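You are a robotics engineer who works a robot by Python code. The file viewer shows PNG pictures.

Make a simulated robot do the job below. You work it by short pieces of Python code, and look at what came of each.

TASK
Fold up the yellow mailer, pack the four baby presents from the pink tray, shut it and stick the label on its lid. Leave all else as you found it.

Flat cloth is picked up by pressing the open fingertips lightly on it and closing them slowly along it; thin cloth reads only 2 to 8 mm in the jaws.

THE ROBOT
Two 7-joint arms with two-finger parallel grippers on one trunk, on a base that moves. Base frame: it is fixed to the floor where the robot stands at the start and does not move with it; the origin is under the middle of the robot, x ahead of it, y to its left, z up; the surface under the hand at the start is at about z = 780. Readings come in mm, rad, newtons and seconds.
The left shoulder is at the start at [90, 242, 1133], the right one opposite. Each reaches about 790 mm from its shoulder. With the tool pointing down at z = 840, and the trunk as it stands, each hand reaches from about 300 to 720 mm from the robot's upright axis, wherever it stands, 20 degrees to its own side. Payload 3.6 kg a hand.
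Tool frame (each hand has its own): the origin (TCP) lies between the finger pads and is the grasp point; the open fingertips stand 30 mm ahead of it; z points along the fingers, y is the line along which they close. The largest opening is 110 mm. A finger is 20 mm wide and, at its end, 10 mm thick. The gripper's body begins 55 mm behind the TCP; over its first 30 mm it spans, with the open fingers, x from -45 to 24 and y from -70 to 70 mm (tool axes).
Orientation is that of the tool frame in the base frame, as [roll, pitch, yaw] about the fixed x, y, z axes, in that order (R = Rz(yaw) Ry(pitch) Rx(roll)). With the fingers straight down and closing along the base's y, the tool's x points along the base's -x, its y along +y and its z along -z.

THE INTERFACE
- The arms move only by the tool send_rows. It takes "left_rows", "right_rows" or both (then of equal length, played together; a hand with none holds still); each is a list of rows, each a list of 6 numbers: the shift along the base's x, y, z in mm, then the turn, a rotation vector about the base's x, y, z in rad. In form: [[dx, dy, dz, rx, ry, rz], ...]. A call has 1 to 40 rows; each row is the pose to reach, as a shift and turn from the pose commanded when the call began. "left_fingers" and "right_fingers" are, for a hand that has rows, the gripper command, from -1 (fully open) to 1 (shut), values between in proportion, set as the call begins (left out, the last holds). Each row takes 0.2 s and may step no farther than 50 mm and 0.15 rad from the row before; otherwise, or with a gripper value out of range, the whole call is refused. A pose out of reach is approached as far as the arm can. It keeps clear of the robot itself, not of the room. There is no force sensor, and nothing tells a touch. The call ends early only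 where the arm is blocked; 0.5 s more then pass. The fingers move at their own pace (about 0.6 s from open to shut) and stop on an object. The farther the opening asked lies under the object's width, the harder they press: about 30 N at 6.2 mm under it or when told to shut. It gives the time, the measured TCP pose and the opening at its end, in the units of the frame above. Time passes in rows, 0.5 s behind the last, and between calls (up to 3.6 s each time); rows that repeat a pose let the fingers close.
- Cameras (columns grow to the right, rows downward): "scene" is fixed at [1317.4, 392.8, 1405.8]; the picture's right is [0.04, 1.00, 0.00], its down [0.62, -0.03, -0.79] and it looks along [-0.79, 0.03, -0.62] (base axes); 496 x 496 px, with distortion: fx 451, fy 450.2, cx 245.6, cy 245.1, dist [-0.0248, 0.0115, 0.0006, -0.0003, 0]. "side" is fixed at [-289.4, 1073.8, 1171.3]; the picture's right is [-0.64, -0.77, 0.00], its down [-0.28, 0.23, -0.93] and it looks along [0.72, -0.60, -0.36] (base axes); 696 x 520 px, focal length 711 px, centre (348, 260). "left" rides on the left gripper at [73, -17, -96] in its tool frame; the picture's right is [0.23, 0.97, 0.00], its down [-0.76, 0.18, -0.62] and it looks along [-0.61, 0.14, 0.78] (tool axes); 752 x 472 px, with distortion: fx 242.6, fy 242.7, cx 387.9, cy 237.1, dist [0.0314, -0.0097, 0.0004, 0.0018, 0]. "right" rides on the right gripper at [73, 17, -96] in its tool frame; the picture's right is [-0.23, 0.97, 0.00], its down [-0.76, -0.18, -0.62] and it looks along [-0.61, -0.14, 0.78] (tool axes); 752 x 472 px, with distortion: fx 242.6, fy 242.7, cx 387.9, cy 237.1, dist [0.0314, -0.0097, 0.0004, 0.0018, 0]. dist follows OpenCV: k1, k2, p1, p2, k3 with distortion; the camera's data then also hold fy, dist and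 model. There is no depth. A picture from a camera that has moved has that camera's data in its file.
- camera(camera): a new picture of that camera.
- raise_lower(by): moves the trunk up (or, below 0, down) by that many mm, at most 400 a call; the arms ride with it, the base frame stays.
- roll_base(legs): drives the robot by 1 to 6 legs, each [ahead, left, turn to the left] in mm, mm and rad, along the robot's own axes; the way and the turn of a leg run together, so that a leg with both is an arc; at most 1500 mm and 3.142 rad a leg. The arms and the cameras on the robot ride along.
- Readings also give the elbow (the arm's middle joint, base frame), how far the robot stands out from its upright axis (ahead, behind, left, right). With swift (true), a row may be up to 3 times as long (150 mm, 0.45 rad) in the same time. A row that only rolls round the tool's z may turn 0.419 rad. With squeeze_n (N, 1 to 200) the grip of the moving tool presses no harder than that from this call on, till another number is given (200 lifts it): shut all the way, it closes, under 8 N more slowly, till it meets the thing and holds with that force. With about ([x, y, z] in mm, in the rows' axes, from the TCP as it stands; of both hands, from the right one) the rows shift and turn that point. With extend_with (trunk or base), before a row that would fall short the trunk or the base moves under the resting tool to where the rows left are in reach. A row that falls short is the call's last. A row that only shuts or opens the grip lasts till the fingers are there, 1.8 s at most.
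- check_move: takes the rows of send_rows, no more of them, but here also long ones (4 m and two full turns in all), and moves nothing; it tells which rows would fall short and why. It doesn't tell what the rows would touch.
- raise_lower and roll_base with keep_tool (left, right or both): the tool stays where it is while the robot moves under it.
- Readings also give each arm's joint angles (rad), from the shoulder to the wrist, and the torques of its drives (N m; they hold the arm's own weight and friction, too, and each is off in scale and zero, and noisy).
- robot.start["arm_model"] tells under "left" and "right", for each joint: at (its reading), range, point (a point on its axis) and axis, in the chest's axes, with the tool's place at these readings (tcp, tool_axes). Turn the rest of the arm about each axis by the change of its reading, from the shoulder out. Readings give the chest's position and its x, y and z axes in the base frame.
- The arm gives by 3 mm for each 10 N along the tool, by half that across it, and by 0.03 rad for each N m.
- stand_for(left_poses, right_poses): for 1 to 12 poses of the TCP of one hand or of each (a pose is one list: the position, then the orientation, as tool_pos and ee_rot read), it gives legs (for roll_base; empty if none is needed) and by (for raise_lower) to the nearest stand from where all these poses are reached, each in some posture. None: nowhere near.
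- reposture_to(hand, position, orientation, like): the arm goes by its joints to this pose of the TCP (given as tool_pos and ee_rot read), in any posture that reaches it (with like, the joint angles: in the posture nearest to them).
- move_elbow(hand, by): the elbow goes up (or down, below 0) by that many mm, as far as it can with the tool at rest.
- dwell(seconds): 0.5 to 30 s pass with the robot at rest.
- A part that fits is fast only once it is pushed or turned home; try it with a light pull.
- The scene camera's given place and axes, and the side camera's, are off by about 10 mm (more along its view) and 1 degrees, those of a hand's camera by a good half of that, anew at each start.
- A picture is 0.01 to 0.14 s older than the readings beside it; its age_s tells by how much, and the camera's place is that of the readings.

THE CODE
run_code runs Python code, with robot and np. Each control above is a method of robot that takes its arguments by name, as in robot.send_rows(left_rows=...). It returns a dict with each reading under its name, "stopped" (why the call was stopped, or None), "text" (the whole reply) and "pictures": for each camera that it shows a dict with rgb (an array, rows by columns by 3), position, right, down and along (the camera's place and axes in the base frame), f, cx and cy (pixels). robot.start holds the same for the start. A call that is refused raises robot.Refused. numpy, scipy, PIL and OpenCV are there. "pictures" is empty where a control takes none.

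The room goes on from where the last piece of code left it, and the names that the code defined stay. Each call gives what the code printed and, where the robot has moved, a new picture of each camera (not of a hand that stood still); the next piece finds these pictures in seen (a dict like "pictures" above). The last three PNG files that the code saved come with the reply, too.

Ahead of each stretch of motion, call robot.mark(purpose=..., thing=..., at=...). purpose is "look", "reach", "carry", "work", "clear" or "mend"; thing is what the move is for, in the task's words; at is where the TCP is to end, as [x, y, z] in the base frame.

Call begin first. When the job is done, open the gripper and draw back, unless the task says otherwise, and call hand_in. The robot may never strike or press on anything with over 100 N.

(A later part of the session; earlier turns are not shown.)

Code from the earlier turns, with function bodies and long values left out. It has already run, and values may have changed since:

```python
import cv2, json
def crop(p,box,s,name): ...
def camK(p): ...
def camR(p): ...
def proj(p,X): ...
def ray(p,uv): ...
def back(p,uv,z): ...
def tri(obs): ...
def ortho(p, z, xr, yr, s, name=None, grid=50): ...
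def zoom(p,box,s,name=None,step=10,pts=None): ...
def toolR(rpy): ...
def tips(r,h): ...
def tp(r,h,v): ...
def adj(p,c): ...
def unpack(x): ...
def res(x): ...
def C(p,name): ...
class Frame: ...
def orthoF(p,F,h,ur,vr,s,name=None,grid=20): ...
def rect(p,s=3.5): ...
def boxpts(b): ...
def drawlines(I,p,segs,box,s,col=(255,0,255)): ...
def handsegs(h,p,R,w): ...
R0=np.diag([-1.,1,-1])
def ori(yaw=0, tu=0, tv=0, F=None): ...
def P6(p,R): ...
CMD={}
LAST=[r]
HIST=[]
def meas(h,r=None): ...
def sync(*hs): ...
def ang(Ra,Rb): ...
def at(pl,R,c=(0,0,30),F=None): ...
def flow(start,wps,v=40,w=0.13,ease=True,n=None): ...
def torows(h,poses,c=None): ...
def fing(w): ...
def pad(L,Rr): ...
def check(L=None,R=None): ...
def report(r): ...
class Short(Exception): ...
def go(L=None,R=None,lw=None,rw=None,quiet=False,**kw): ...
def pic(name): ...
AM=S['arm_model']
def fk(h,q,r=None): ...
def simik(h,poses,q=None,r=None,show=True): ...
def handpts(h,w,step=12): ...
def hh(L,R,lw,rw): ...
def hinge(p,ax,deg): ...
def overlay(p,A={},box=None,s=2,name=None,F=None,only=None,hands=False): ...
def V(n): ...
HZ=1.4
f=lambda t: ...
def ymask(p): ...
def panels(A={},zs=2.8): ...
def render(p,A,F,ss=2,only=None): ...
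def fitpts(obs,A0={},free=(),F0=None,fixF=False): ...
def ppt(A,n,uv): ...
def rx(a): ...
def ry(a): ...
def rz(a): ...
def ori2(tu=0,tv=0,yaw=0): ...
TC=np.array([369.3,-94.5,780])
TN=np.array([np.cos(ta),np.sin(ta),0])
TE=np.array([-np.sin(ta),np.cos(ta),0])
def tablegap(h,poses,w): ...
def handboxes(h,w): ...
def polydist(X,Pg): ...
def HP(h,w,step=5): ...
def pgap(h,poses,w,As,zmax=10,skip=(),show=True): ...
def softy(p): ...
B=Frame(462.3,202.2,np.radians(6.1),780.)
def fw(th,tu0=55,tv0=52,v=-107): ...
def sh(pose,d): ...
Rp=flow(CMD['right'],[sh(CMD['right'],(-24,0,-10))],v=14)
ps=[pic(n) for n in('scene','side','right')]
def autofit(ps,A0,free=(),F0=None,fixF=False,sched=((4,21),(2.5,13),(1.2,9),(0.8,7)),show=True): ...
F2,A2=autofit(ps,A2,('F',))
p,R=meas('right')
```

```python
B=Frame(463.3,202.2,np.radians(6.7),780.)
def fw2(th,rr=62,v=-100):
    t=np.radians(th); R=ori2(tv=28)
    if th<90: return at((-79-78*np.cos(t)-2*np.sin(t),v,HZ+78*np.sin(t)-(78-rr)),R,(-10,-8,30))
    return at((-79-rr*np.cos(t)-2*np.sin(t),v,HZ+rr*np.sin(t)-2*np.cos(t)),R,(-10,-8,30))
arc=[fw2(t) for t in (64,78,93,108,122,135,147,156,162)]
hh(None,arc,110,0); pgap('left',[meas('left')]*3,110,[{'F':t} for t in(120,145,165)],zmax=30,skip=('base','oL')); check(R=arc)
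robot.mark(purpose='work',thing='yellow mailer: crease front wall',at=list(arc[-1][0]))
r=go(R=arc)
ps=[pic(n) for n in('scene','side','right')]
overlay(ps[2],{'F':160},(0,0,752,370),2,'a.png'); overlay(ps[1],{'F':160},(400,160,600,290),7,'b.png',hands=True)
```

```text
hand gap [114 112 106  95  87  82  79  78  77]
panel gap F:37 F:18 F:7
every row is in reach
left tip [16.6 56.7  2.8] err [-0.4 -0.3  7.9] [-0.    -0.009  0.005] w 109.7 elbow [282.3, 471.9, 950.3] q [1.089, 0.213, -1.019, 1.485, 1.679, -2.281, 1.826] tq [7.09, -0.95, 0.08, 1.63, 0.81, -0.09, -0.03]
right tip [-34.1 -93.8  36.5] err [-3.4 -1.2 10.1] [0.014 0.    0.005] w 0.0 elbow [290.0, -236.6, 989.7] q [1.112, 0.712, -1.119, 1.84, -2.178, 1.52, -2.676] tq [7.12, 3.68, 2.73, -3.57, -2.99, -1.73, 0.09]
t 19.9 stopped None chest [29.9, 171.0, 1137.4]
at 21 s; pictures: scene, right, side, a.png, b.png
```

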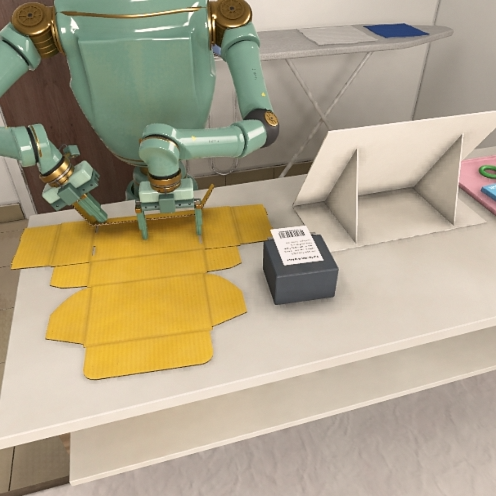

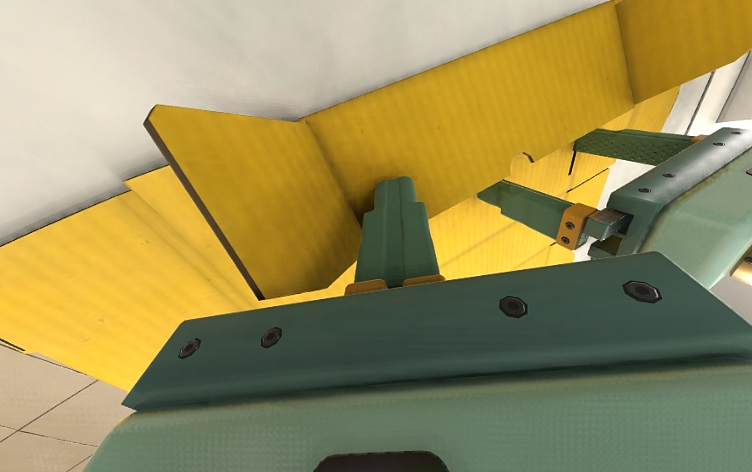

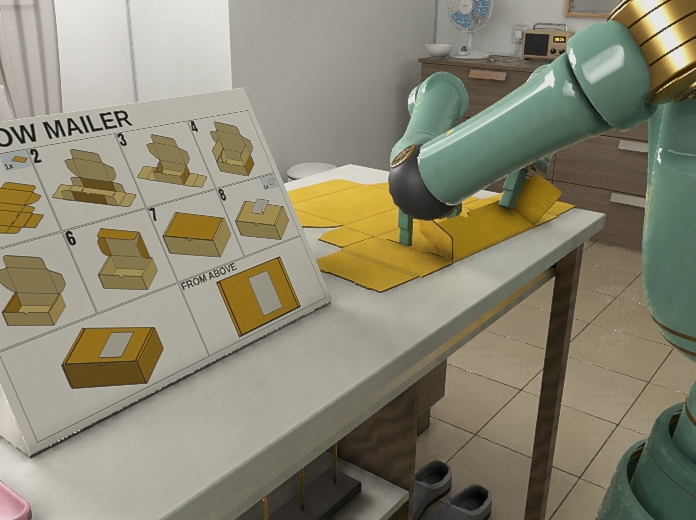

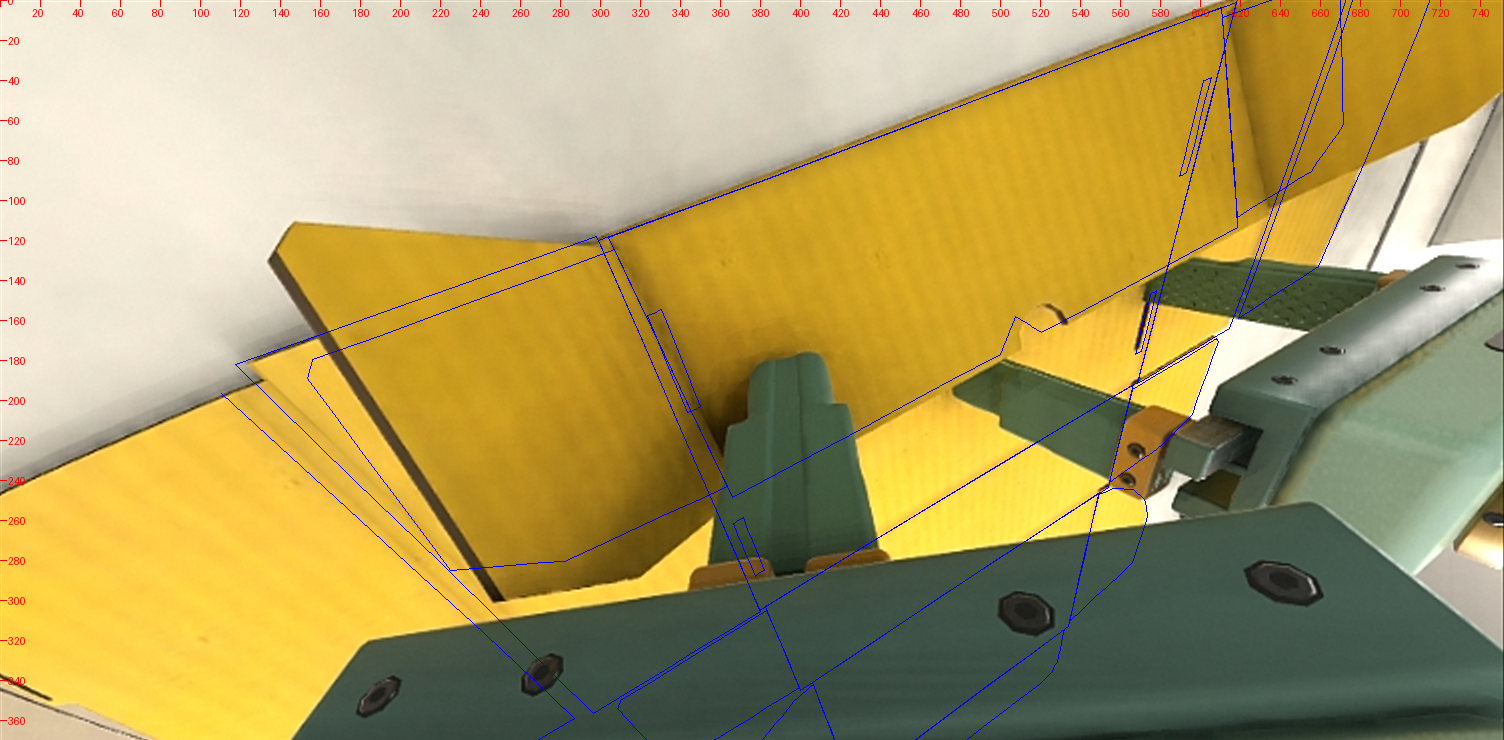

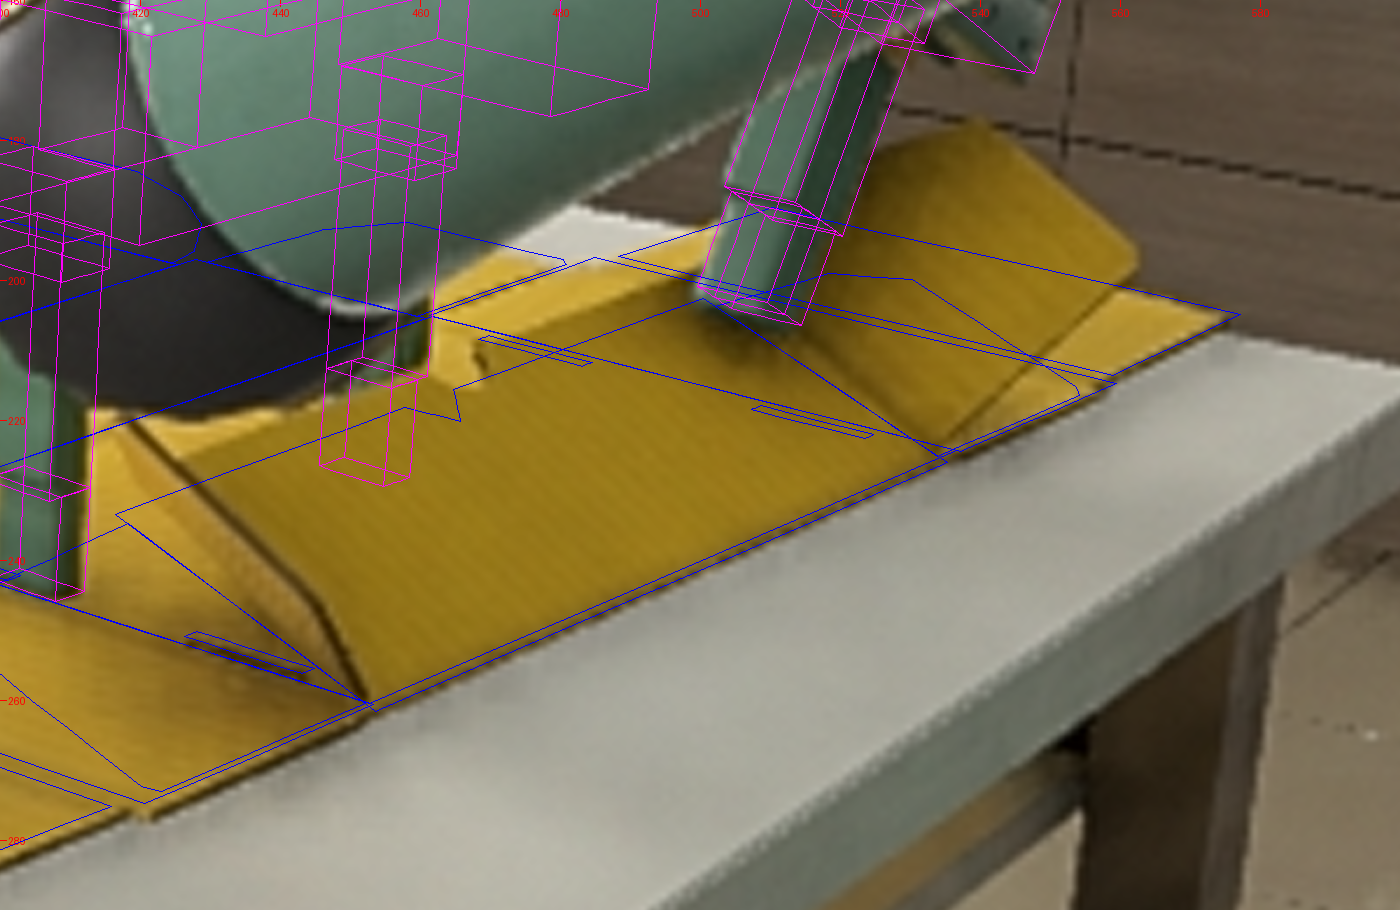

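```python
ps160=ps
obs=[(ps[2],'F',(-157,120),(635,103)),(ps[2],'FR',(-138,-194),(247,300.5)),(ps[2],'FR',(-85,-194),(135,129)),(ps[1],'FR',(-138,-194),(540,177.5)),(ps[1],'FL',(-138,194),(419.5,220.5)),(ps[1],'FL',(-85,194),(445,247)),(ps[1],'F',(-157,-10),(468,209))]
fitpts(obs,{'F':149,'FR':-40,'FL':-40},('F','FR','FL'),fixF=True)
Rp=[fw2(t) for t in (148,132,115,98,82,68)]
robot.mark(purpose='clear',thing='yellow mailer: front wall',at=list(Rp[-1][0]))
r=go(R=Rp)
ps=[pic(n) for n in('scene','side','right')]
F2,A2=autofit(ps,{'F':78,'FR':-10,'FL':-10},('F','FR','FL'))
overlay(ps[2],A2,(0,0,752,370),2,'a.png',F2); overlay(ps[1],A2,(400,160,600,290),7,'b.png',F2,hands=True)
```

```text
frame [463.3 202.2 780. ] 6.7 {'F': np.float64(154.5), 'FR': np.float64(-50.5), 'FL': np.float64(-43.2)} res [-4.6  7.8  1.2  2.3 -4.9 -3.3 -0.3 -2.6 -2.7 -0.7 -2.5 -4.4 -1.5  3.1]
left tip [16.5 56.7  2.8] err [-0.3 -0.3  7.9] [-0.    -0.002  0.004] w 109.7 elbow [282.3, 471.7, 952.0] q [1.093, 0.213, -1.021, 1.489, 1.689, -2.288, 1.833] tq [8.09, -0.4, 0.94, 1.03, 0.01, -0.15, -0.08]
right tip [-119.5  -92.3   61.5] err [ 0.4  0.6 -0.1] [ 0.004 -0.004 -0.003] w 0.0 elbow [260.3, -275.1, 992.7] q [1.035, 0.853, -1.089, 2.225, -2.271, 1.55, -2.433] tq [9.55, 3.67, 6.72, 2.87, 0.22, -0.47, 0.06]
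t 23.0 stopped None chest [32.4, 170.3, 1138.3]
frame [461.7 204.4 780. ] 7.09 {'F': 81.1, 'FR': -25.5, 'FL': -25.2}
at 23 s; pictures: scene, right, side, a.png, b.png
```

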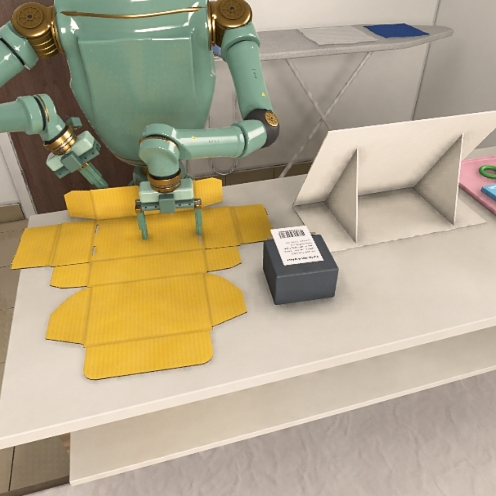

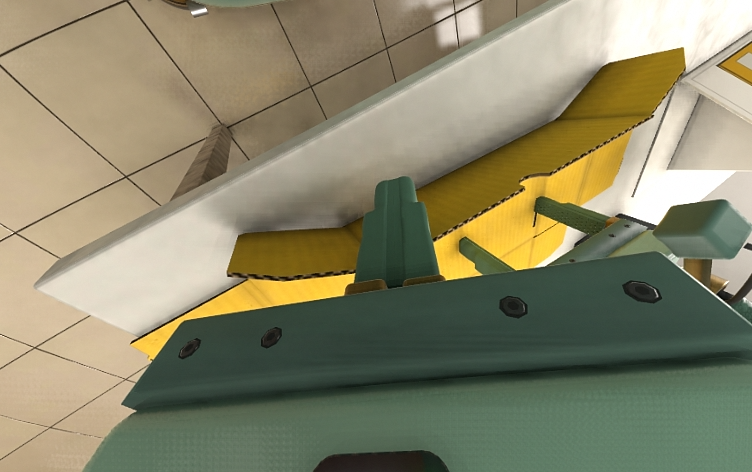

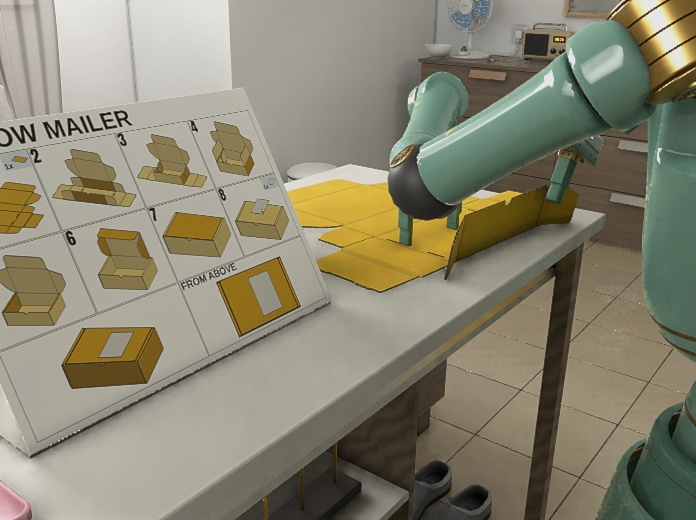

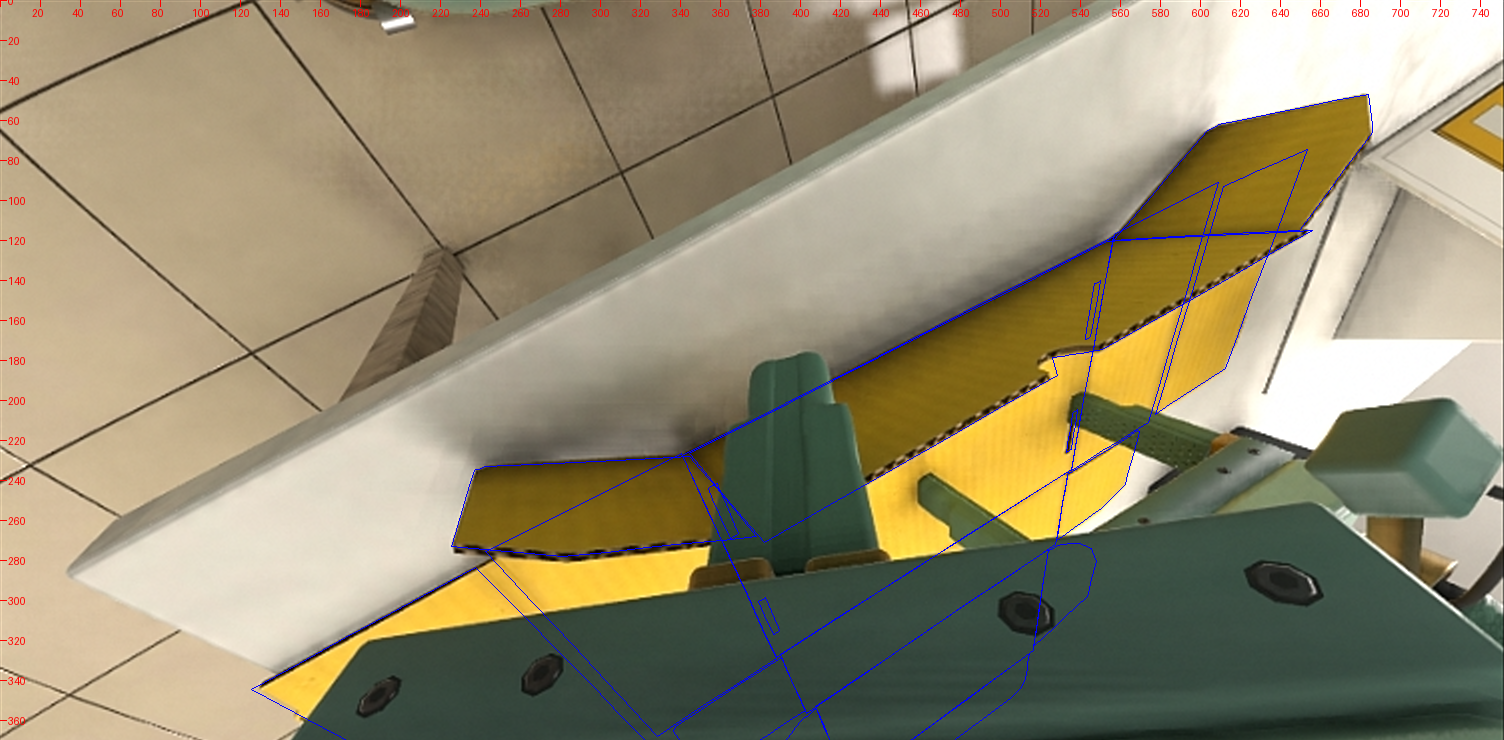

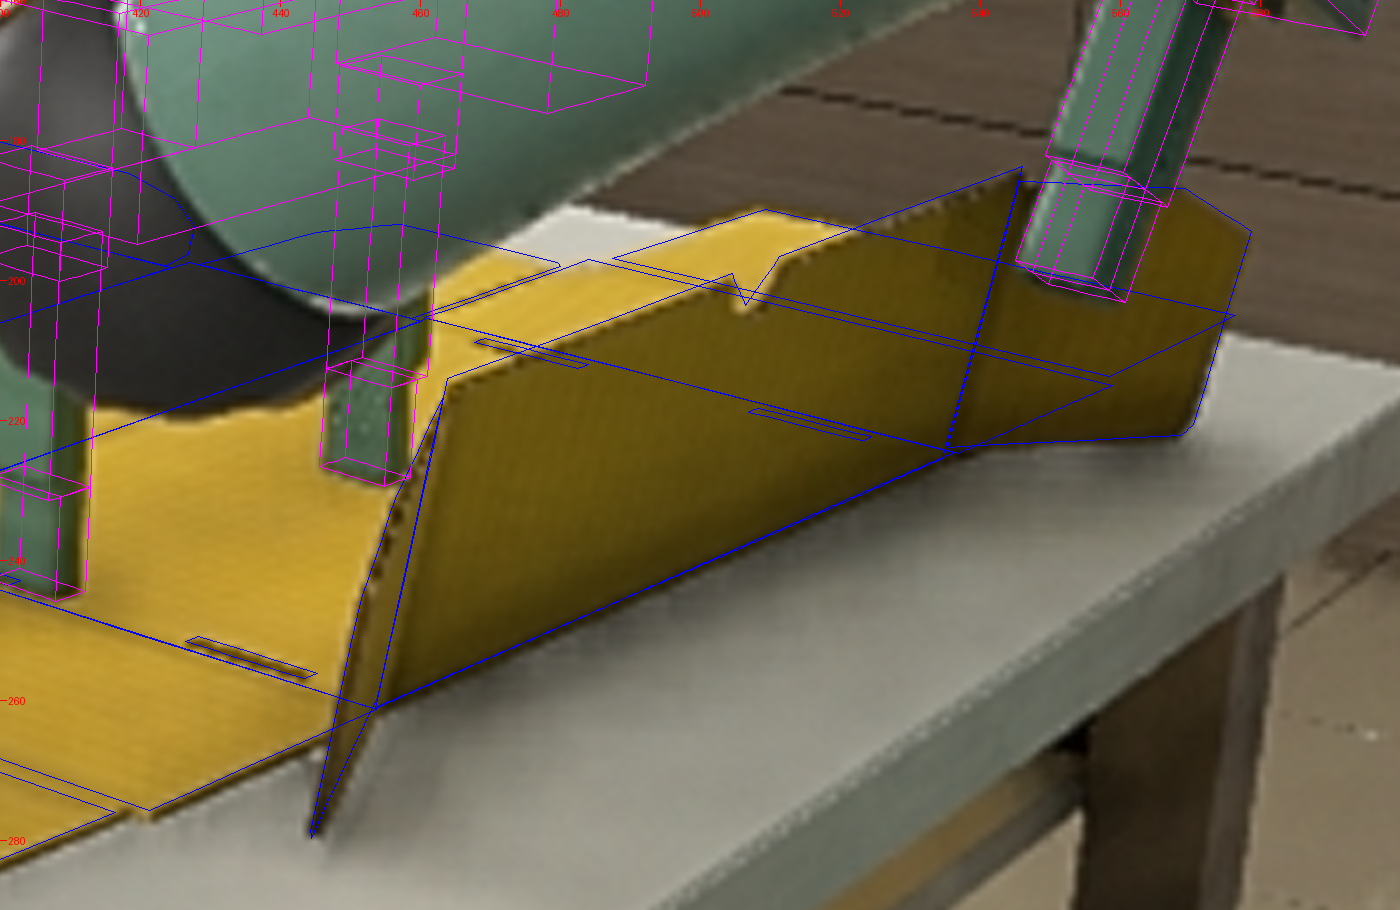

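```python
A=dict(F=81,FR=-25,FL=-25)
B=Frame(462.6,203.6,np.radians(7.0),780.)
Bold=B; D=np.array([-22,-90,0.]); o=B.w(D); Bn=Frame(o[0],o[1],B.a,780.)
for q in((90,-194),(135,-194),(-79,-123),(79,-123)): X=Bn.w((*q,0))-TC; print(q,'inside front',round(X@TN),'inside right',round(X@TE))
lp,lR=meas('left'); l0=(np.r_[lp[:2],CMD['left'][0][2]+4.0],CMD['left'][1])
# right finger (pad at y=-w/2) under the ear
def ear_pose(ph,w=46,u=125,d=(0,0)):
    t=np.radians(ph); tv=np.interp(ph,[0,90,160],[52,8,22]); R=ori2(tv=tv)
    if ph<=80:
        ov=np.interp(ph,[0,40,80],[13,14,16])
        return at((u,-120-74*np.cos(t)-HZ*np.sin(t)+d[0],HZ+74*np.sin(t)-HZ*np.cos(t)+d[1]),R,(0,-w/2,30-ov))
    return at((u,-120-58*np.cos(t)-HZ*np.sin(t),HZ+58*np.sin(t)-HZ*np.cos(t)),R,(0,-w/2,30))
B=Bn; pre=ear_pose(0,d=(-30,22)); arcE=[ear_pose(0,d=(-14,-4)),ear_pose(0,d=(0,-3))]+[ear_pose(p) for p in np.r_[5:156:15]]; B=Bold
Rp=flow(CMD['right'],[sh(CMD['right'],(-12,-25,45)),at((-20,-270,115),ori2(tv=40)),pre],v=42)
Lp=[l0]*2+flow(l0,[sh(l0,D)],n=len(Rp)-2)
simik('right',Rp+arcE); simik('left',Lp); check(Lp,Rp+arcE); hh(Lp,Rp+arcE,110,46); tablegap('right',Rp+arcE,46)
for i,(l,p) in enumerate(zip(Lp,Rp)):
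    o=Bold.o+(l[0]-l0[0]); B=Frame(o[0],o[1],Bold.a,780.); print(pgap('right',[p],46,A,zmax=30,show=False),end=' ')
B=Bold
```

```text
(90, -194) inside front 196 inside right -21
(135, -194) inside front 241 inside right -26
(-79, -123) inside front 35 inside right 68
(79, -123) inside front 193 inside right 51
right maxerr 7.9 1.09 margin [1.13 0.85 0.59 0.21 0.64 0.97 0.  ] qend [ 1.66  0.46 -1.79  1.12 -1.57  1.3  -3.  ]
left maxerr 0.1 0.0 margin [1.85 0.38 1.48 1.04 1.19 0.59 1.12] qend [ 1.11 -0.02 -1.08  1.31  1.6  -2.24  1.88]
right hand would fall short: row 7, 8, 9, 10, 11, 12, 13, 14, 15, 16, 17, 18, 19, 20, 21 (row 7: joint 7 at its end (1 is at the shoulder); short by 41.0 mm and 0.035 rad; another posture of the arm reaches the last pose; with extend_with the robot looks for a place from which the rows are in reach)
hand gap [109 121 131 147 161 174 185 185 179 175 176 180 187 175 163 161 154 143 131 119 100  86  81  76  67  60]
table gap [70 89 92 93 94 94 94 96 87 74 61 51 45 24 13 13 19 28 40 50 56 58 54 47 37 24]
[('FR', 17)] [('FR', 25)] [('FR', 24)] [('FR', 25)] [('FR', 40)] [('FR', 69)] [('iR', 91)] [('iR', 90)] [('iR', 79)] [('iR', 61)] [('iR', 41)] [('iR', 29)] [('BR', 22)]
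at 23 s; pictures: scene, side
```

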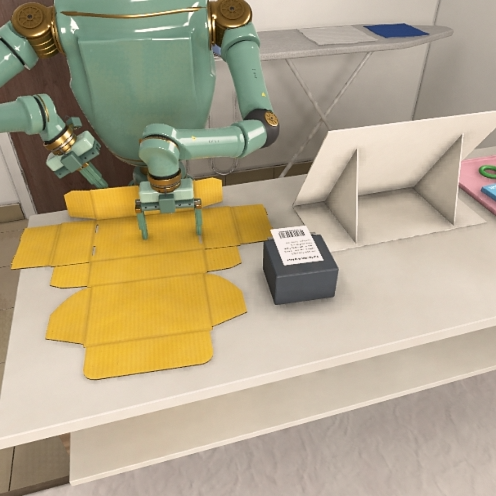

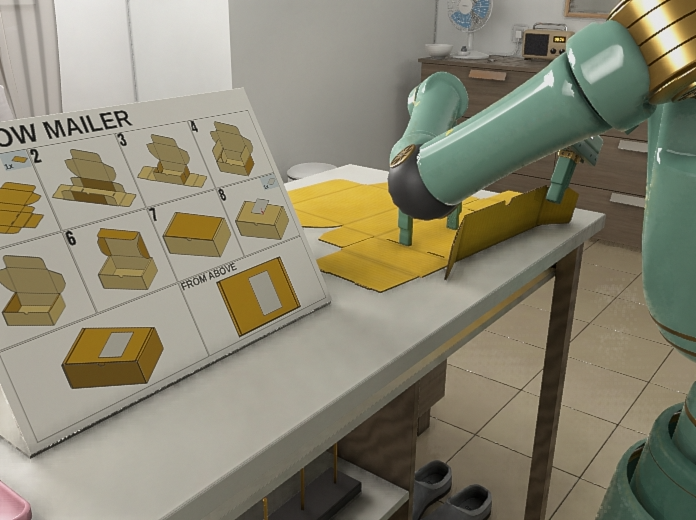

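```python
def iks(h,pose,n=60,seed=0,r=None):
    rg=np.array(AM[h]['range']); rs=np.random.RandomState(seed); out=[]
    for i in range(n):
        q=rs.uniform(rg[:,0],rg[:,1]); q[:4]=[rs.uniform(0.3,2),rs.uniform(0,1.3),rs.uniform(-2,0),1.5]
        o=simik(h,[pose]*3,q,r,show=False)[-1]
        if o[1]<1 and o[2]<0.01: out.append(o)
    return out
B=Bn
for nm,ps_ in(('under',ear_pose(0)),('grip',at((125,-120,40),ori2())),('hold',at((23,-120,3),ori2(tu=10))),('sidelift',at((0,-283,-5),ori2(tv=45)))):
    print(nm); sol=iks('right',ps_,40)
    sol.sort(key=lambda o:(np.sign(o[0][5]),o[3][3][2]))
    for o in sol[::2]: print('  ',o[0].round(2),'elbow',B.l(o[3][3]).round())
B=Bold
```

```text
under
grip
   [ 1.05 -0.2   0.18  1.14  0.77 -2.59  0.92] elbow [-150.  -91.  174.]
   [ 1.05 -0.21  0.21  1.14  0.72 -2.57  0.89] elbow [-150.  -86.  175.]
   [ 1.12  0.21 -0.51  1.14  1.51 -2.46  1.28] elbow [-145. -197.  188.]
   [ 1.14  0.25 -0.6   1.14  1.56 -2.4   1.29] elbow [-143. -208.  195.]
   [ 1.13 -0.4   0.57  1.14  0.16 -2.35  0.52] elbow [-146.  -39.  201.]
   [ 1.33  0.41 -1.06  1.14  1.77 -2.07  1.25] elbow [-134. -249.  243.]
   [ 1.38  0.44 -1.17  1.14  1.82 -1.99  1.23] elbow [-131. -254.  255.]
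   [ 1.48  0.46 -1.36  1.14  1.9  -1.86  1.2 ] elbow [-127. -261.  278.]
   [ 1.75  0.45 -1.89  1.14  2.14 -1.51  1.07] elbow [-116. -259.  341.]
   [ 1.98  0.31 -2.39  1.14  2.47 -1.19  0.85] elbow [-106. -225.  398.]
   [ 1.04 -0.1   0.02  1.14  1.95  2.63  2.02] elbow [-150. -115.  170.]
   [ 1.31  0.4  -1.01  1.14 -2.84  2.11  2.95] elbow [-135. -245.  236.]
   [ 1.31  0.4  -1.02  1.14 -2.81  2.1   2.97] elbow [-135. -246.  238.]
   [ 1.65  0.47 -1.69  1.14 -2.09  1.64 -3.  ] elbow [-120. -263.  317.]
   [ 1.66  0.47 -1.7   1.14 -2.08  1.63 -3.  ] elbow [-120. -263.  319.]
   [ 1.97  0.33 -2.35  1.14 -1.37  1.22 -2.94] elbow [-107. -229.  394.]
   [ 2.04  0.24 -2.56  1.14 -1.1   1.1  -2.99] elbow [-104. -207.  414.]
hold
   [ 0.56 -0.2   0.07  1.84  0.91 -2.68  0.96] elbow [-265.  -79.   78.]
   [ 0.58 -0.36  0.2   1.84  0.62 -2.56  0.68] elbow [-261.  -37.   92.]
   [ 0.59 -0.4   0.24  1.84  0.53 -2.51  0.6 ] elbow [-260.  -25.   97.]
   [ 0.71  0.45 -0.55  1.84  1.49 -2.38  1.48] elbow [-245. -263.  117.]
   [ 0.81  0.56 -0.71  1.84  1.51 -2.23  1.5 ] elbow [-235. -292.  142.]
   [ 0.95  0.67 -0.92  1.84  1.54 -2.03  1.51] elbow [-222. -318.  178.]
   [ 1.12  0.74 -1.16  1.84  1.56 -1.86  1.52] elbow [-209. -335.  214.]
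   [ 1.22  0.77 -1.3   1.84  1.57 -1.75  1.52] elbow [-201. -341.  236.]
   [ 1.44  0.79 -1.59  1.84  1.59 -1.56  1.51] elbow [-186. -346.  278.]
   [ 1.79  0.73 -2.05  1.84  1.62 -1.23  1.5 ] elbow [-162. -334.  348.]
   [ 0.56 -0.02 -0.09  1.84  1.96  2.74  1.99] elbow [-265. -131.   73.]
   [ 1.45  0.79 -1.6   1.84 -2.46  1.55 -2.54] elbow [-185. -346.  280.]
   [ 2.13  0.47 -2.56  1.84 -1.83  0.75 -2.08] elbow [-134. -275.  433.]
   [ 2.13  0.47 -2.57  1.84 -1.83  0.75 -2.08] elbow [-134. -275.  434.]
sidelift
   [ 0.7   0.61  0.06  1.08  2.22 -2.46  0.77] elbow [-264. -320.  145.]
   [ 0.74  0.82 -0.35  1.08  2.35 -2.07  0.53] elbow [-278. -362.  181.]
   [ 0.79  0.9  -0.53  1.08  2.42 -1.94  0.46] elbow [-278. -374.  197.]
   [ 0.94  1.   -0.89  1.08  2.56 -1.75  0.32] elbow [-275. -390.  228.]
   [ 0.97  1.01 -0.94  1.08  2.58 -1.73  0.3 ] elbow [-274. -391.  233.]
   [ 1.51  0.07  1.92  1.08 -0.29 -2.48 -0.3 ] elbow [-109. -196.  266.]
   [ 1.55  0.08  1.99  1.08 -0.43 -2.39 -0.38] elbow [-107. -201.  277.]
   [ 1.34  1.07 -1.63  1.08  2.86 -1.51  0.07] elbow [-256. -400.  281.]
   [ 1.35  1.07 -1.63  1.08  2.86 -1.51  0.07] elbow [-256. -400.  281.]
   [ 1.81  0.92 -2.54  1.08 -2.86 -1.35 -0.29] elbow [-212. -382.  339.]
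   [ 1.81  0.92 -2.54  1.08 -2.86 -1.35 -0.29] elbow [-212. -382.  339.]
   [ 1.82  0.91 -2.55  1.08 -2.85 -1.35 -0.3 ] elbow [-211. -381.  340.]
   [ 0.7   0.62  0.05  1.08 -2.81  2.45  2.01] elbow [-265. -322.  146.]
   [ 0.77  0.87 -0.46  1.08 -2.07  1.99  2.31] elbow [-278. -369.  190.]
   [ 1.82  0.91 -2.56  1.08 -0.46  1.35  2.08] elbow [-211. -380.  341.]
at 23 s; pictures: none, as the robot has not moved
```

```python
def ear_pose(ph,w=46,u=124,d=(0,0)):
    t=np.radians(ph); tv=np.interp(ph,[0,90,160],[50,10,22]); R=ori(tv=tv,tu=np.interp(ph,[0,120],[22,0]))
    if ph<=80:
        ov=np.interp(ph,[0,40,80],[14,14,16])
        return at((u,-120-74*np.cos(t)-HZ*np.sin(t)+d[0],HZ+74*np.sin(t)-HZ*np.cos(t)+d[1]),R,(0,-w/2,30-ov))
    return at((u,-120-58*np.cos(t)-HZ*np.sin(t),HZ+58*np.sin(t)-HZ*np.cos(t)),R,(0,-w/2,30))
B=Bn
pre=ear_pose(0,u=112,d=(-45,75)); arcE=flow(pre,[ear_pose(0,d=(-16,-2)),ear_pose(0,d=(0,-3))],v=25)+[ear_pose(p) for p in np.r_[5:156:12.5]]
sol=[o for o in iks('right',pre,60) if o[0][5]<0]; sol.sort(key=lambda o:o[3][3][2])
for o in sol[::2]: print(o[0].round(2),B.l(o[3][3]).round())
qlike=min(sol,key=lambda o:abs(B.l(o[3][3])[2]-250))[0]
simik('right',arcE+flow(arcE[-1],[at((125,-120,40),ori(tu=-5)),at((23,-120,3),ori(tu=10))]),qlike); tablegap('right',arcE,46)
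pgap('right',arcE,46,[A]*(len(arcE)-13)+[dict(A,BR=p) for p in np.r_[5:156:12.5]],zmax=30,skip=('BR',))
B=Bold
Rp=flow(CMD['right'],[sh(CMD['right'],(-12,-25,45)),at((-70,-310,130),ori(tv=30))],v=42)
Lp=[l0]*2+flow(l0,[sh(l0,D)],n=len(Rp)-2)
check(Lp,Rp); print(len(Rp))
for i,(l,p) in enumerate(zip(Lp,Rp)):
    o=Bold.o+(l[0]-l0[0]); B=Frame(o[0],o[1],Bold.a,780.); print(pgap('right',[p],46,A,zmax=30,show=False),end=' ')
B=Bold
```

```text
[ 0.81  0.34  0.27  1.28  1.83 -2.18  0.81] [-217. -254.  133.]
[ 0.88  0.17  0.51  1.28  1.74 -2.46  0.88] [-193. -211.  135.]
[ 0.78  0.56 -0.04  1.28  1.97 -1.84  0.71] [-240. -307.  151.]
[ 0.82  0.72 -0.3   1.28  2.09 -1.61  0.62] [-250. -341.  176.]
[ 0.87  0.81 -0.46  1.28  2.17 -1.48  0.56] [-254. -358.  194.]
[ 0.98  0.91 -0.73  1.28  2.3  -1.32  0.46] [-254. -376.  224.]
[ 1.38 -0.18  1.43  1.28  0.86 -2.8   0.47] [-111. -122.  240.]
[ 1.2   1.01 -1.14  1.28  2.5  -1.13  0.31] [-250. -391.  264.]
[ 1.41  1.04 -1.48  1.28  2.68 -1.02  0.17] [-243. -396.  293.]
[ 1.5   1.04 -1.62  1.28  2.76 -0.99  0.11] [-240. -396.  304.]
[ 1.58  1.03 -1.75  1.28  2.84 -0.96  0.06] [-236. -396.  315.]
[ 1.59  1.03 -1.77  1.28  2.86 -0.95  0.04] [-235. -395.  317.]
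[ 1.59  1.03 -1.77  1.28  2.86 -0.95  0.04] [-235. -395.  317.]
[ 1.96  0.91 -2.42  1.28 -2.86 -0.88 -0.33] [-208. -378.  372.]
[ 1.96  0.91 -2.42  1.28 -2.86 -0.88 -0.33] [-208. -378.  373.]
[ 1.98  0.9  -2.47  1.28 -2.81 -0.88 -0.37] [-205. -376.  377.]
right maxerr 0.2 0.001 margin [1.34 0.8  0.83 0.67 0.4  1.09 1.49] qend [ 1.56  0.78 -1.74  1.84  1.6  -1.46  1.51]
table gap [68 51 31 22 11 12 14 22 32 42 50 55 57 55 51 44 35 24]
panel gap iR:47 iR:35 iR:14 iR:7 iR:6 iR:18 oR:34 oR:40 oR:47 oR:54 B:56 B:55 B:55 B:52 B:48 B:41 B:32 B:21
right hand would fall short: row 8 (row 8: joint 7 at its end (1 is at the shoulder); short by 36.0 mm and 0.035 rad; another posture of the arm reaches the last pose; with extend_with the robot looks for a place from which the rows are in reach)
8
[('FR', 17)] [('FR', 26)] [('FR', 30)] [('FR', 37)] [('FR', 49)] [('FR', 62)] [('FR', 80)] [('FR', 95)]
at 23 s; pictures: scene, side
```

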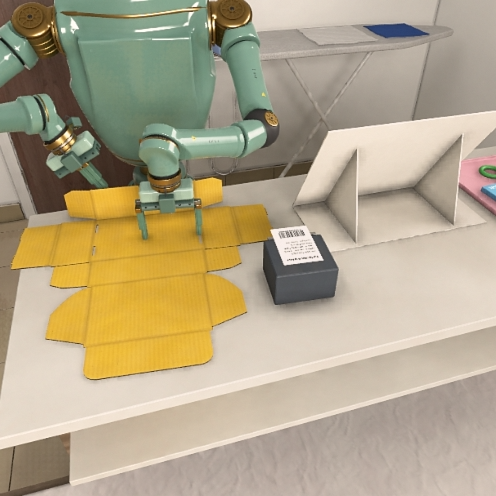

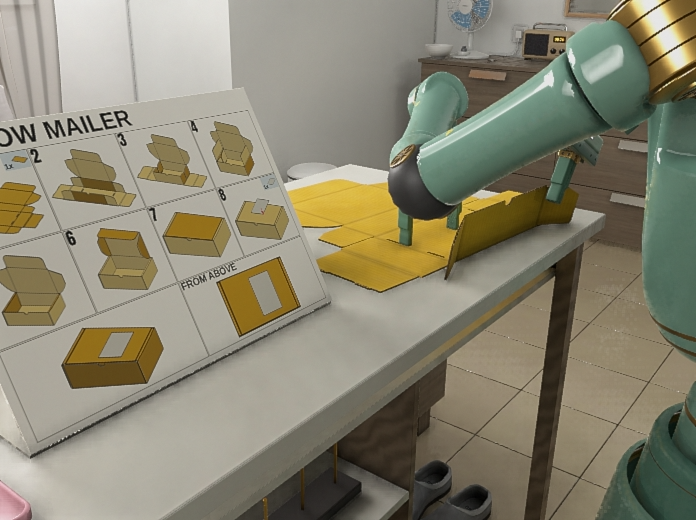

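```python
Rp=flow(CMD['right'],[sh(CMD['right'],(-12,-25,45)),at((-70,-300,135),ori(tv=25,yaw=-25))],v=42)
Lp=[l0]*2+flow(l0,[sh(l0,D)],n=len(Rp)-2)
t=check(Lp,Rp); qs=simik('right',Rp)[-1][0]
B=Bn
for s in np.linspace(0,1,9):
    p,R,pts,_=fk('right',qs+(qlike-qs)*s); print(B.l(p+R[:,2]*30).round(),pgap('right',[(p,R)],46,A,zmax=30,show=False))
B=Bold
assert 'every row' in t
robot.mark(purpose='carry',thing='yellow mailer: slide so its back ear overhangs',at=list(Lp[-1][0]))
r=go(Lp,Rp,rw=46)
ps=[pic(n) for n in('scene','side','left')]
F2,A2=autofit(ps[:2],A,('F','FR','FL'),F0=Bn)
overlay(ps[2],A2,(0,0,752,370),2,'a.png',F2); overlay(ps[0],A2,(0,150,290,385),5,'b.png',F2)
```

```text
every row is in reach
right maxerr 0.0 0.0 margin [1.82 1.29 1.51 0.2  0.64 1.08 0.3 ] qend [ 1.15  1.24 -0.9   1.91 -1.91  1.79 -2.71]
[ -48. -210.  135.] [('FR', 94)]
[ -18. -138.  189.] [('F', 107)]
[  38. -114.  266.] [('F', 186)]
[ 114. -150.  322.] [('F', 247)]
[ 185. -223.  319.] [('iR', 233)]
[ 224. -289.  253.] [('iR', 203)]
[ 217. -308.  161.] [('iR', 140)]
[ 174. -274.   93.] [('BR', 105)]
[ 117. -214.   84.] [('iR', 63)]
left tip [ -6.9 -34.8   2.7] err [-2.2  0.1  3.8] [-0.    -0.002  0.003] w 110.2 elbow [296.2, 404.0, 957.9] q [1.134, -0.009, -1.108, 1.34, 1.634, -2.246, 1.92] tq [11.41, -4.59, 2.34, 2.49, 0.43, 0.16, 0.07]
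right tip [ -71.2 -302.1  134.5] err [-1.4 -2.2 -0.6] [ 0.003 -0.006 -0.003] w 45.9 elbow [193.2, -349.8, 1081.4] q [1.145, 1.264, -0.901, 1.923, -1.885, 1.761, -2.707] tq [9.34, 5.63, 7.33, 1.16, 0.25, -0.15, 0.14]
t 25.1 stopped None chest [32.9, 171.9, 1136.9]
frame [464.3 182.2 780. ] 8.38 {'F': 77.6, 'FR': -25.3, 'FL': -23.0}
at 25 s; pictures: scene, right, left, side, a.png, b.png
```

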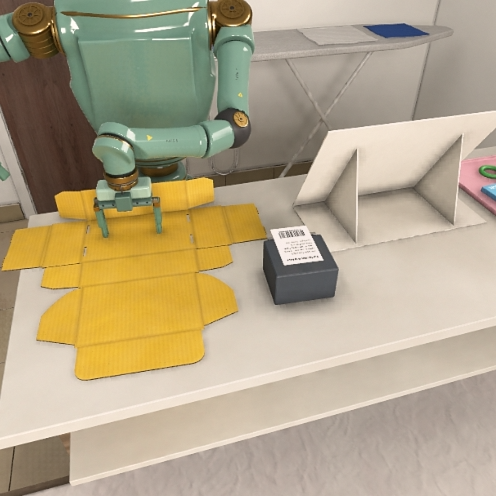

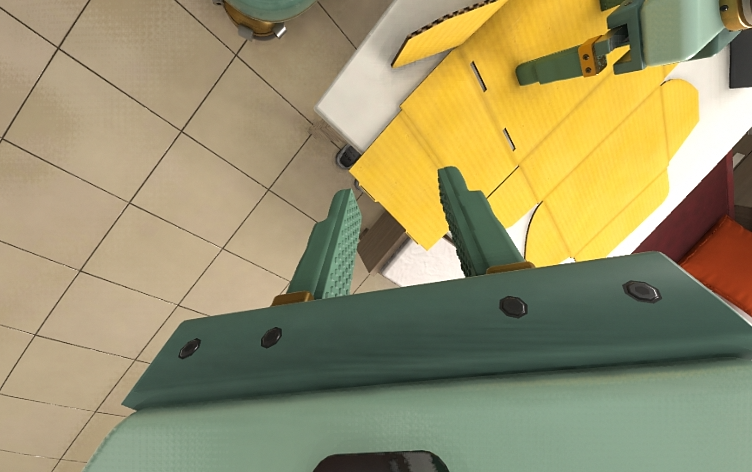

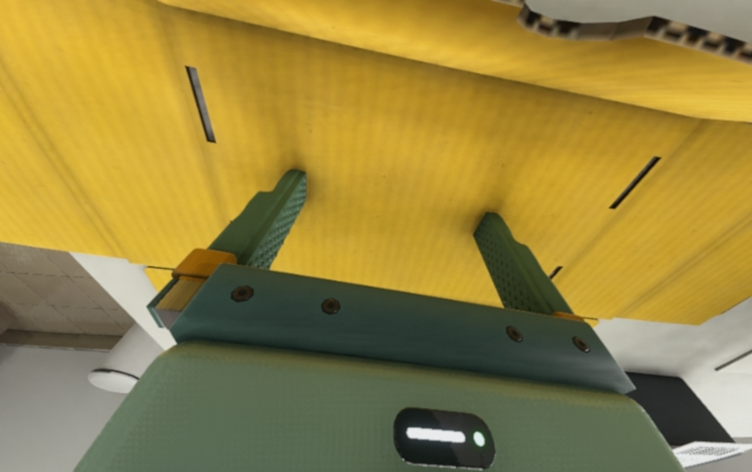

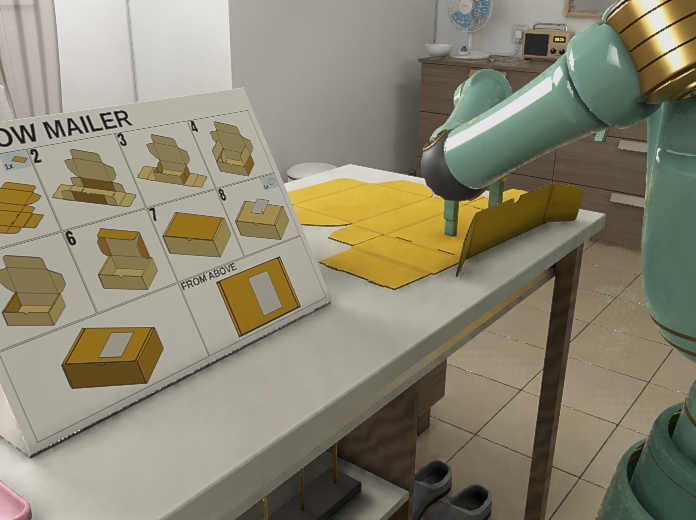

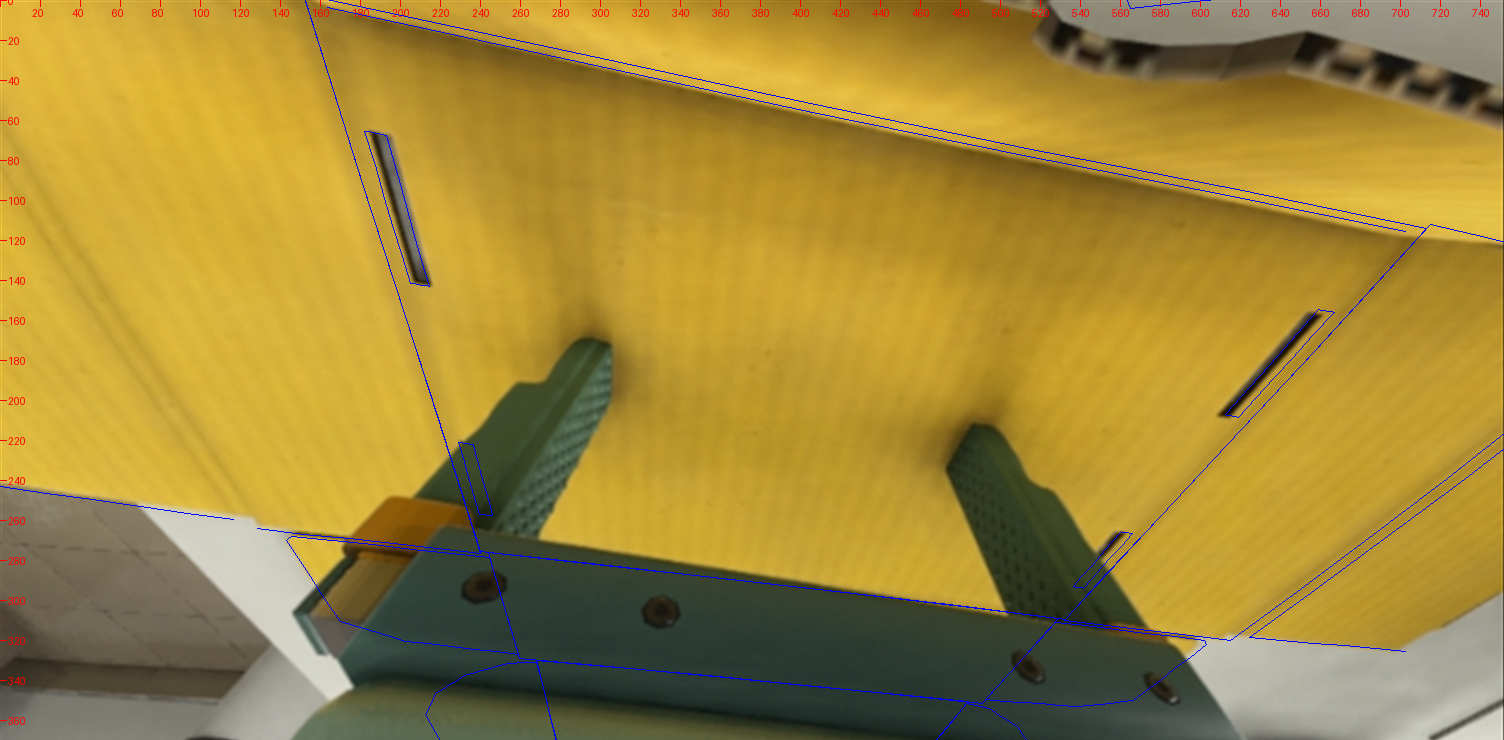

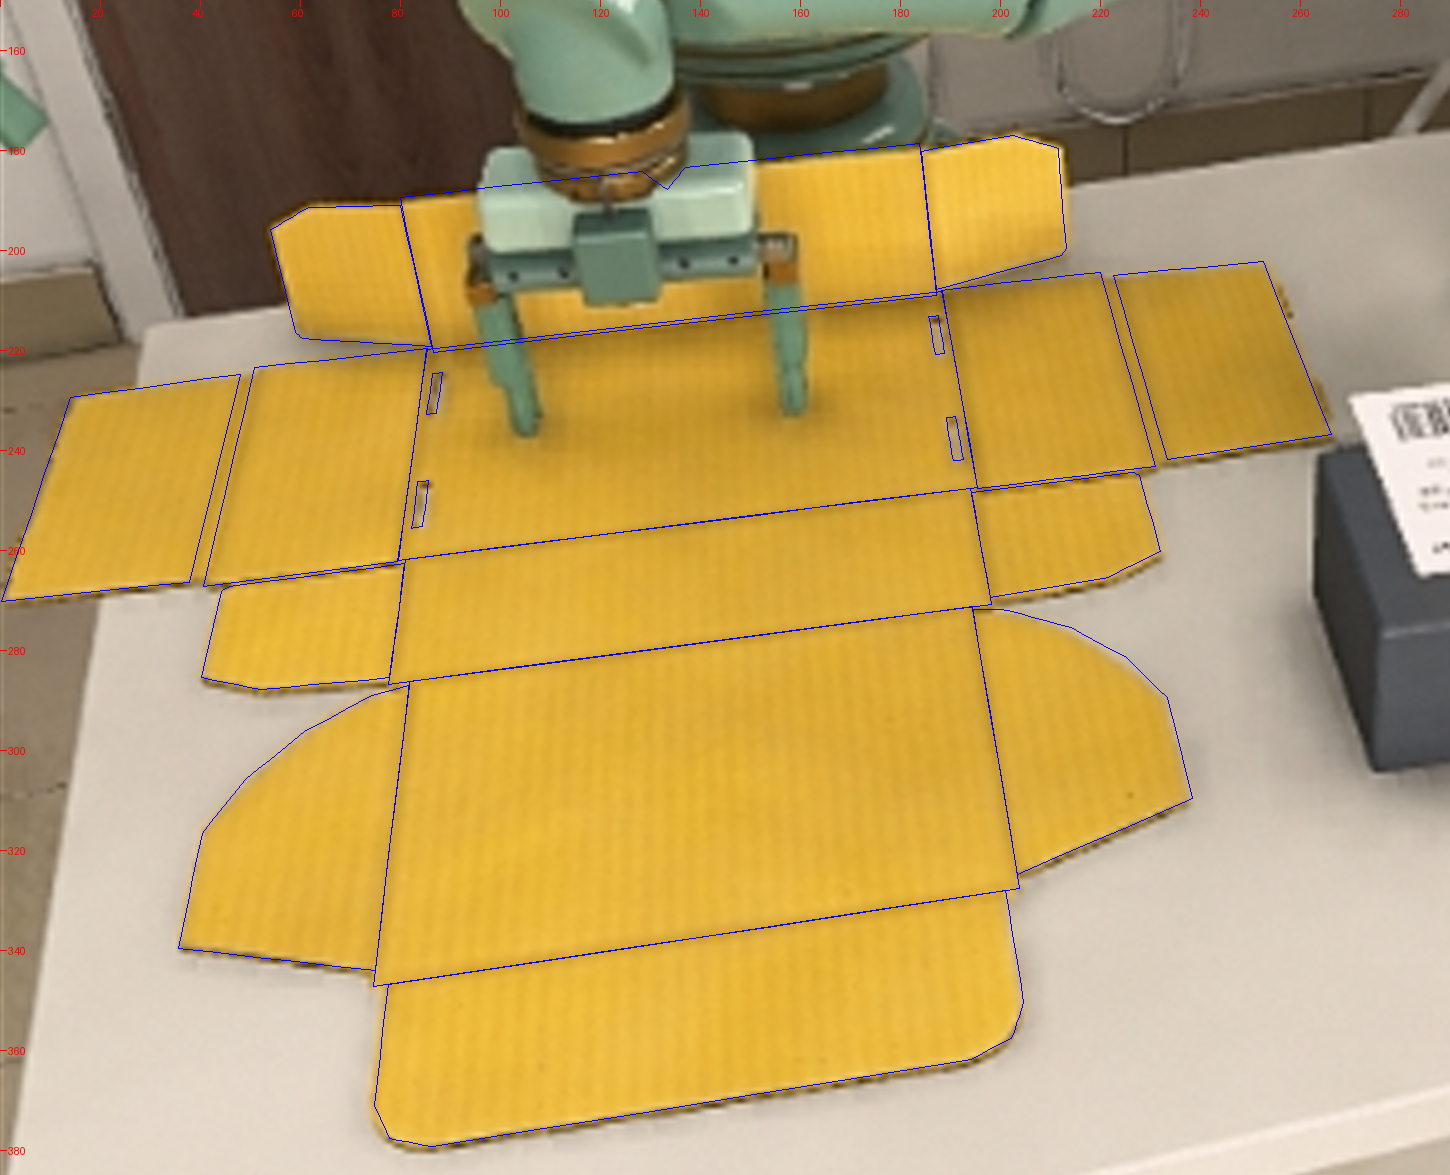

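```python
B=F2; A=A2
for q in((0,-283.5),(-20,-283.5),(124,-194)): X=B.w((*q,0))-TC; print(q,'inside front',round(X@TN),'inside right',round(X@TE))
Rg=B.R@rz(-28)@rx(88)@R0
g0=at((-8,-263,1.4),Rg); gpre=at((-30,-325,3),Rg); gtop=at((-40,-345,55),B.R@rz(-28)@rx(72)@R0)
sol=[o for o in iks('right',gtop,70) if o[0][5]<0]; sol.sort(key=lambda o:o[3][3][2])
for o in sol[::2]: print(o[0].round(2),B.l(o[3][3]).round())
qlike=min(sol,key=lambda o:abs(B.l(o[3][3])[2]-170))[0]; qs=np.array(LAST[0]['right_joint angles'])
for s in np.linspace(0,1,9):
    p,R,pts,_=fk('right',qs+(qlike-qs)*s); print(B.l(p+R[:,2]*30).round(),pgap('right',[(p,R)],46,A,zmax=30,show=False))
D=np.array([-24,-68,0.]); o=B.w(D); Bn=Frame(o[0],o[1],B.a,780.)
seq=flow(gtop,[gpre,g0]); tablegap('right',seq,46); seq+=flow(g0,[sh(g0,D)])
Bk=B; B=Bn
for q in((90,-194),(135,-194),(-79,-123),(79,-123)): X=Bn.w((*q,0))-TC; print(q,'inside front',round(X@TN),'inside right',round(X@TE))
seq+=flow(seq[-1],[at((-10,-315,5),Rg),ear_pose(0,u=110,d=(-55,50)),ear_pose(0,d=(-16,-2)),ear_pose(0,d=(0,-3))])+[ear_pose(p) for p in np.r_[5:156:12.5]]
o_=simik('right',seq,qlike); print(np.array([x[0] for x in o_])[::3].round(2)); B=Bk
```

```text
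(0, -283.5) inside front 132 inside right -35
(-20, -283.5) inside front 112 inside right -33
(124, -194) inside front 263 inside right 44
[ 0.33  0.58  0.39  1.37  2.41 -2.02  0.81] [-382. -374.  104.]
[ 0.29  0.65  0.31  1.37  2.45 -1.91  0.74] [-391. -390.  114.]
[ 0.24  0.85  0.09  1.37  2.58 -1.64  0.53] [-408. -428.  150.]
[ 0.24  0.89  0.04  1.37  2.62 -1.59  0.49] [-409. -435.  159.]
[ 0.24  0.99 -0.1   1.37  2.73 -1.47  0.37] [-411. -452.  182.]
[ 0.27  1.07 -0.22  1.37  2.82 -1.4   0.28] [-409. -463.  200.]
[ 0.28  1.1  -0.29  1.37  2.86 -1.37  0.24] [-408. -467.  208.]
[ 0.29  1.1  -0.29  1.37  2.86 -1.37  0.24] [-408. -467.  209.]
[ 0.29  1.1  -0.29  1.37  2.86 -1.37  0.23] [-408. -467.  209.]
[ 1.08  1.34 -1.5   1.37 -2.86 -1.21 -0.21] [-371. -492.  291.]
[ 1.08  1.34 -1.5   1.37 -2.86 -1.21 -0.21] [-371. -492.  291.]
[ 1.08  1.34 -1.51  1.37 -2.86 -1.21 -0.21] [-371. -492.  291.]
[ 1.21  1.34 -1.66  1.37 -2.81 -1.21 -0.25] [-366. -492.  297.]
[ 1.29  1.33 -1.77  1.37 -2.77 -1.21 -0.27] [-363. -492.  302.]
[ 1.41  1.32 -1.92  1.37 -2.71 -1.21 -0.31] [-358. -492.  308.]
[ 1.74  1.26 -2.38  1.37 -2.5  -1.24 -0.43] [-338. -489.  329.]
[ 1.85  0.43  2.57  1.37 -0.75 -2.26 -0.49] [-161. -355.  352.]
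[ -78. -279.  133.] [('iR', 119)]
[ -39. -204.  196.] [('FR', 129)]
[  24. -200.  282.] [('FR', 213)]
[  95. -275.  327.] [('iR', 257)]
[ 144. -382.  288.] [('iR', 238)]
[ 143. -451.  181.] [('iR', 199)]
[  96. -446.   74.] [('iR', 145)]
[  27. -391.   28.] [('iR', 87)]
[ -40. -345.   55.] [('iR', 68)]
table gap [90 80 65 36  9]
(90, -194) inside front 199 inside right -19
(135, -194) inside front 244 inside right -23
(-79, -123) inside front 37 inside right 66
(79, -123) inside front 194 inside right 53
right maxerr 0.2 0.001 margin [1.42 0.85 1.22 0.56 0.01 0.66 1.86] qend [ 1.41  0.45 -1.28  1.12  2.03 -1.62  1.  ]
[[ 0.27  0.85 -0.03  1.25  2.71 -1.62  0.37]
 [ 0.37  0.64 -0.07  1.06  2.77 -1.69  0.24]
 [ 0.38  0.66 -0.04  1.    2.8  -1.78  0.26]
 [ 0.59  0.67  0.08  0.59  2.86 -2.2   0.39]
 [ 0.67  0.89 -0.44  0.96  2.77 -1.62  0.18]
 [ 1.02  0.9  -0.84  1.17  2.38 -1.3   0.33]
 [ 0.98  0.76 -0.87  1.12  2.27 -1.17  0.27]
 [ 1.17  0.8  -1.04  1.28  2.07 -1.27  0.59]
 [ 1.39  0.69 -1.23  1.34  1.93 -1.52  0.97]
 [ 1.49  0.52 -1.33  1.24  1.98 -1.7   1.12]
 [ 1.44  0.46 -1.3   1.14  2.03 -1.65  1.04]]
at 25 s; pictures: none, as the robot has not moved
```

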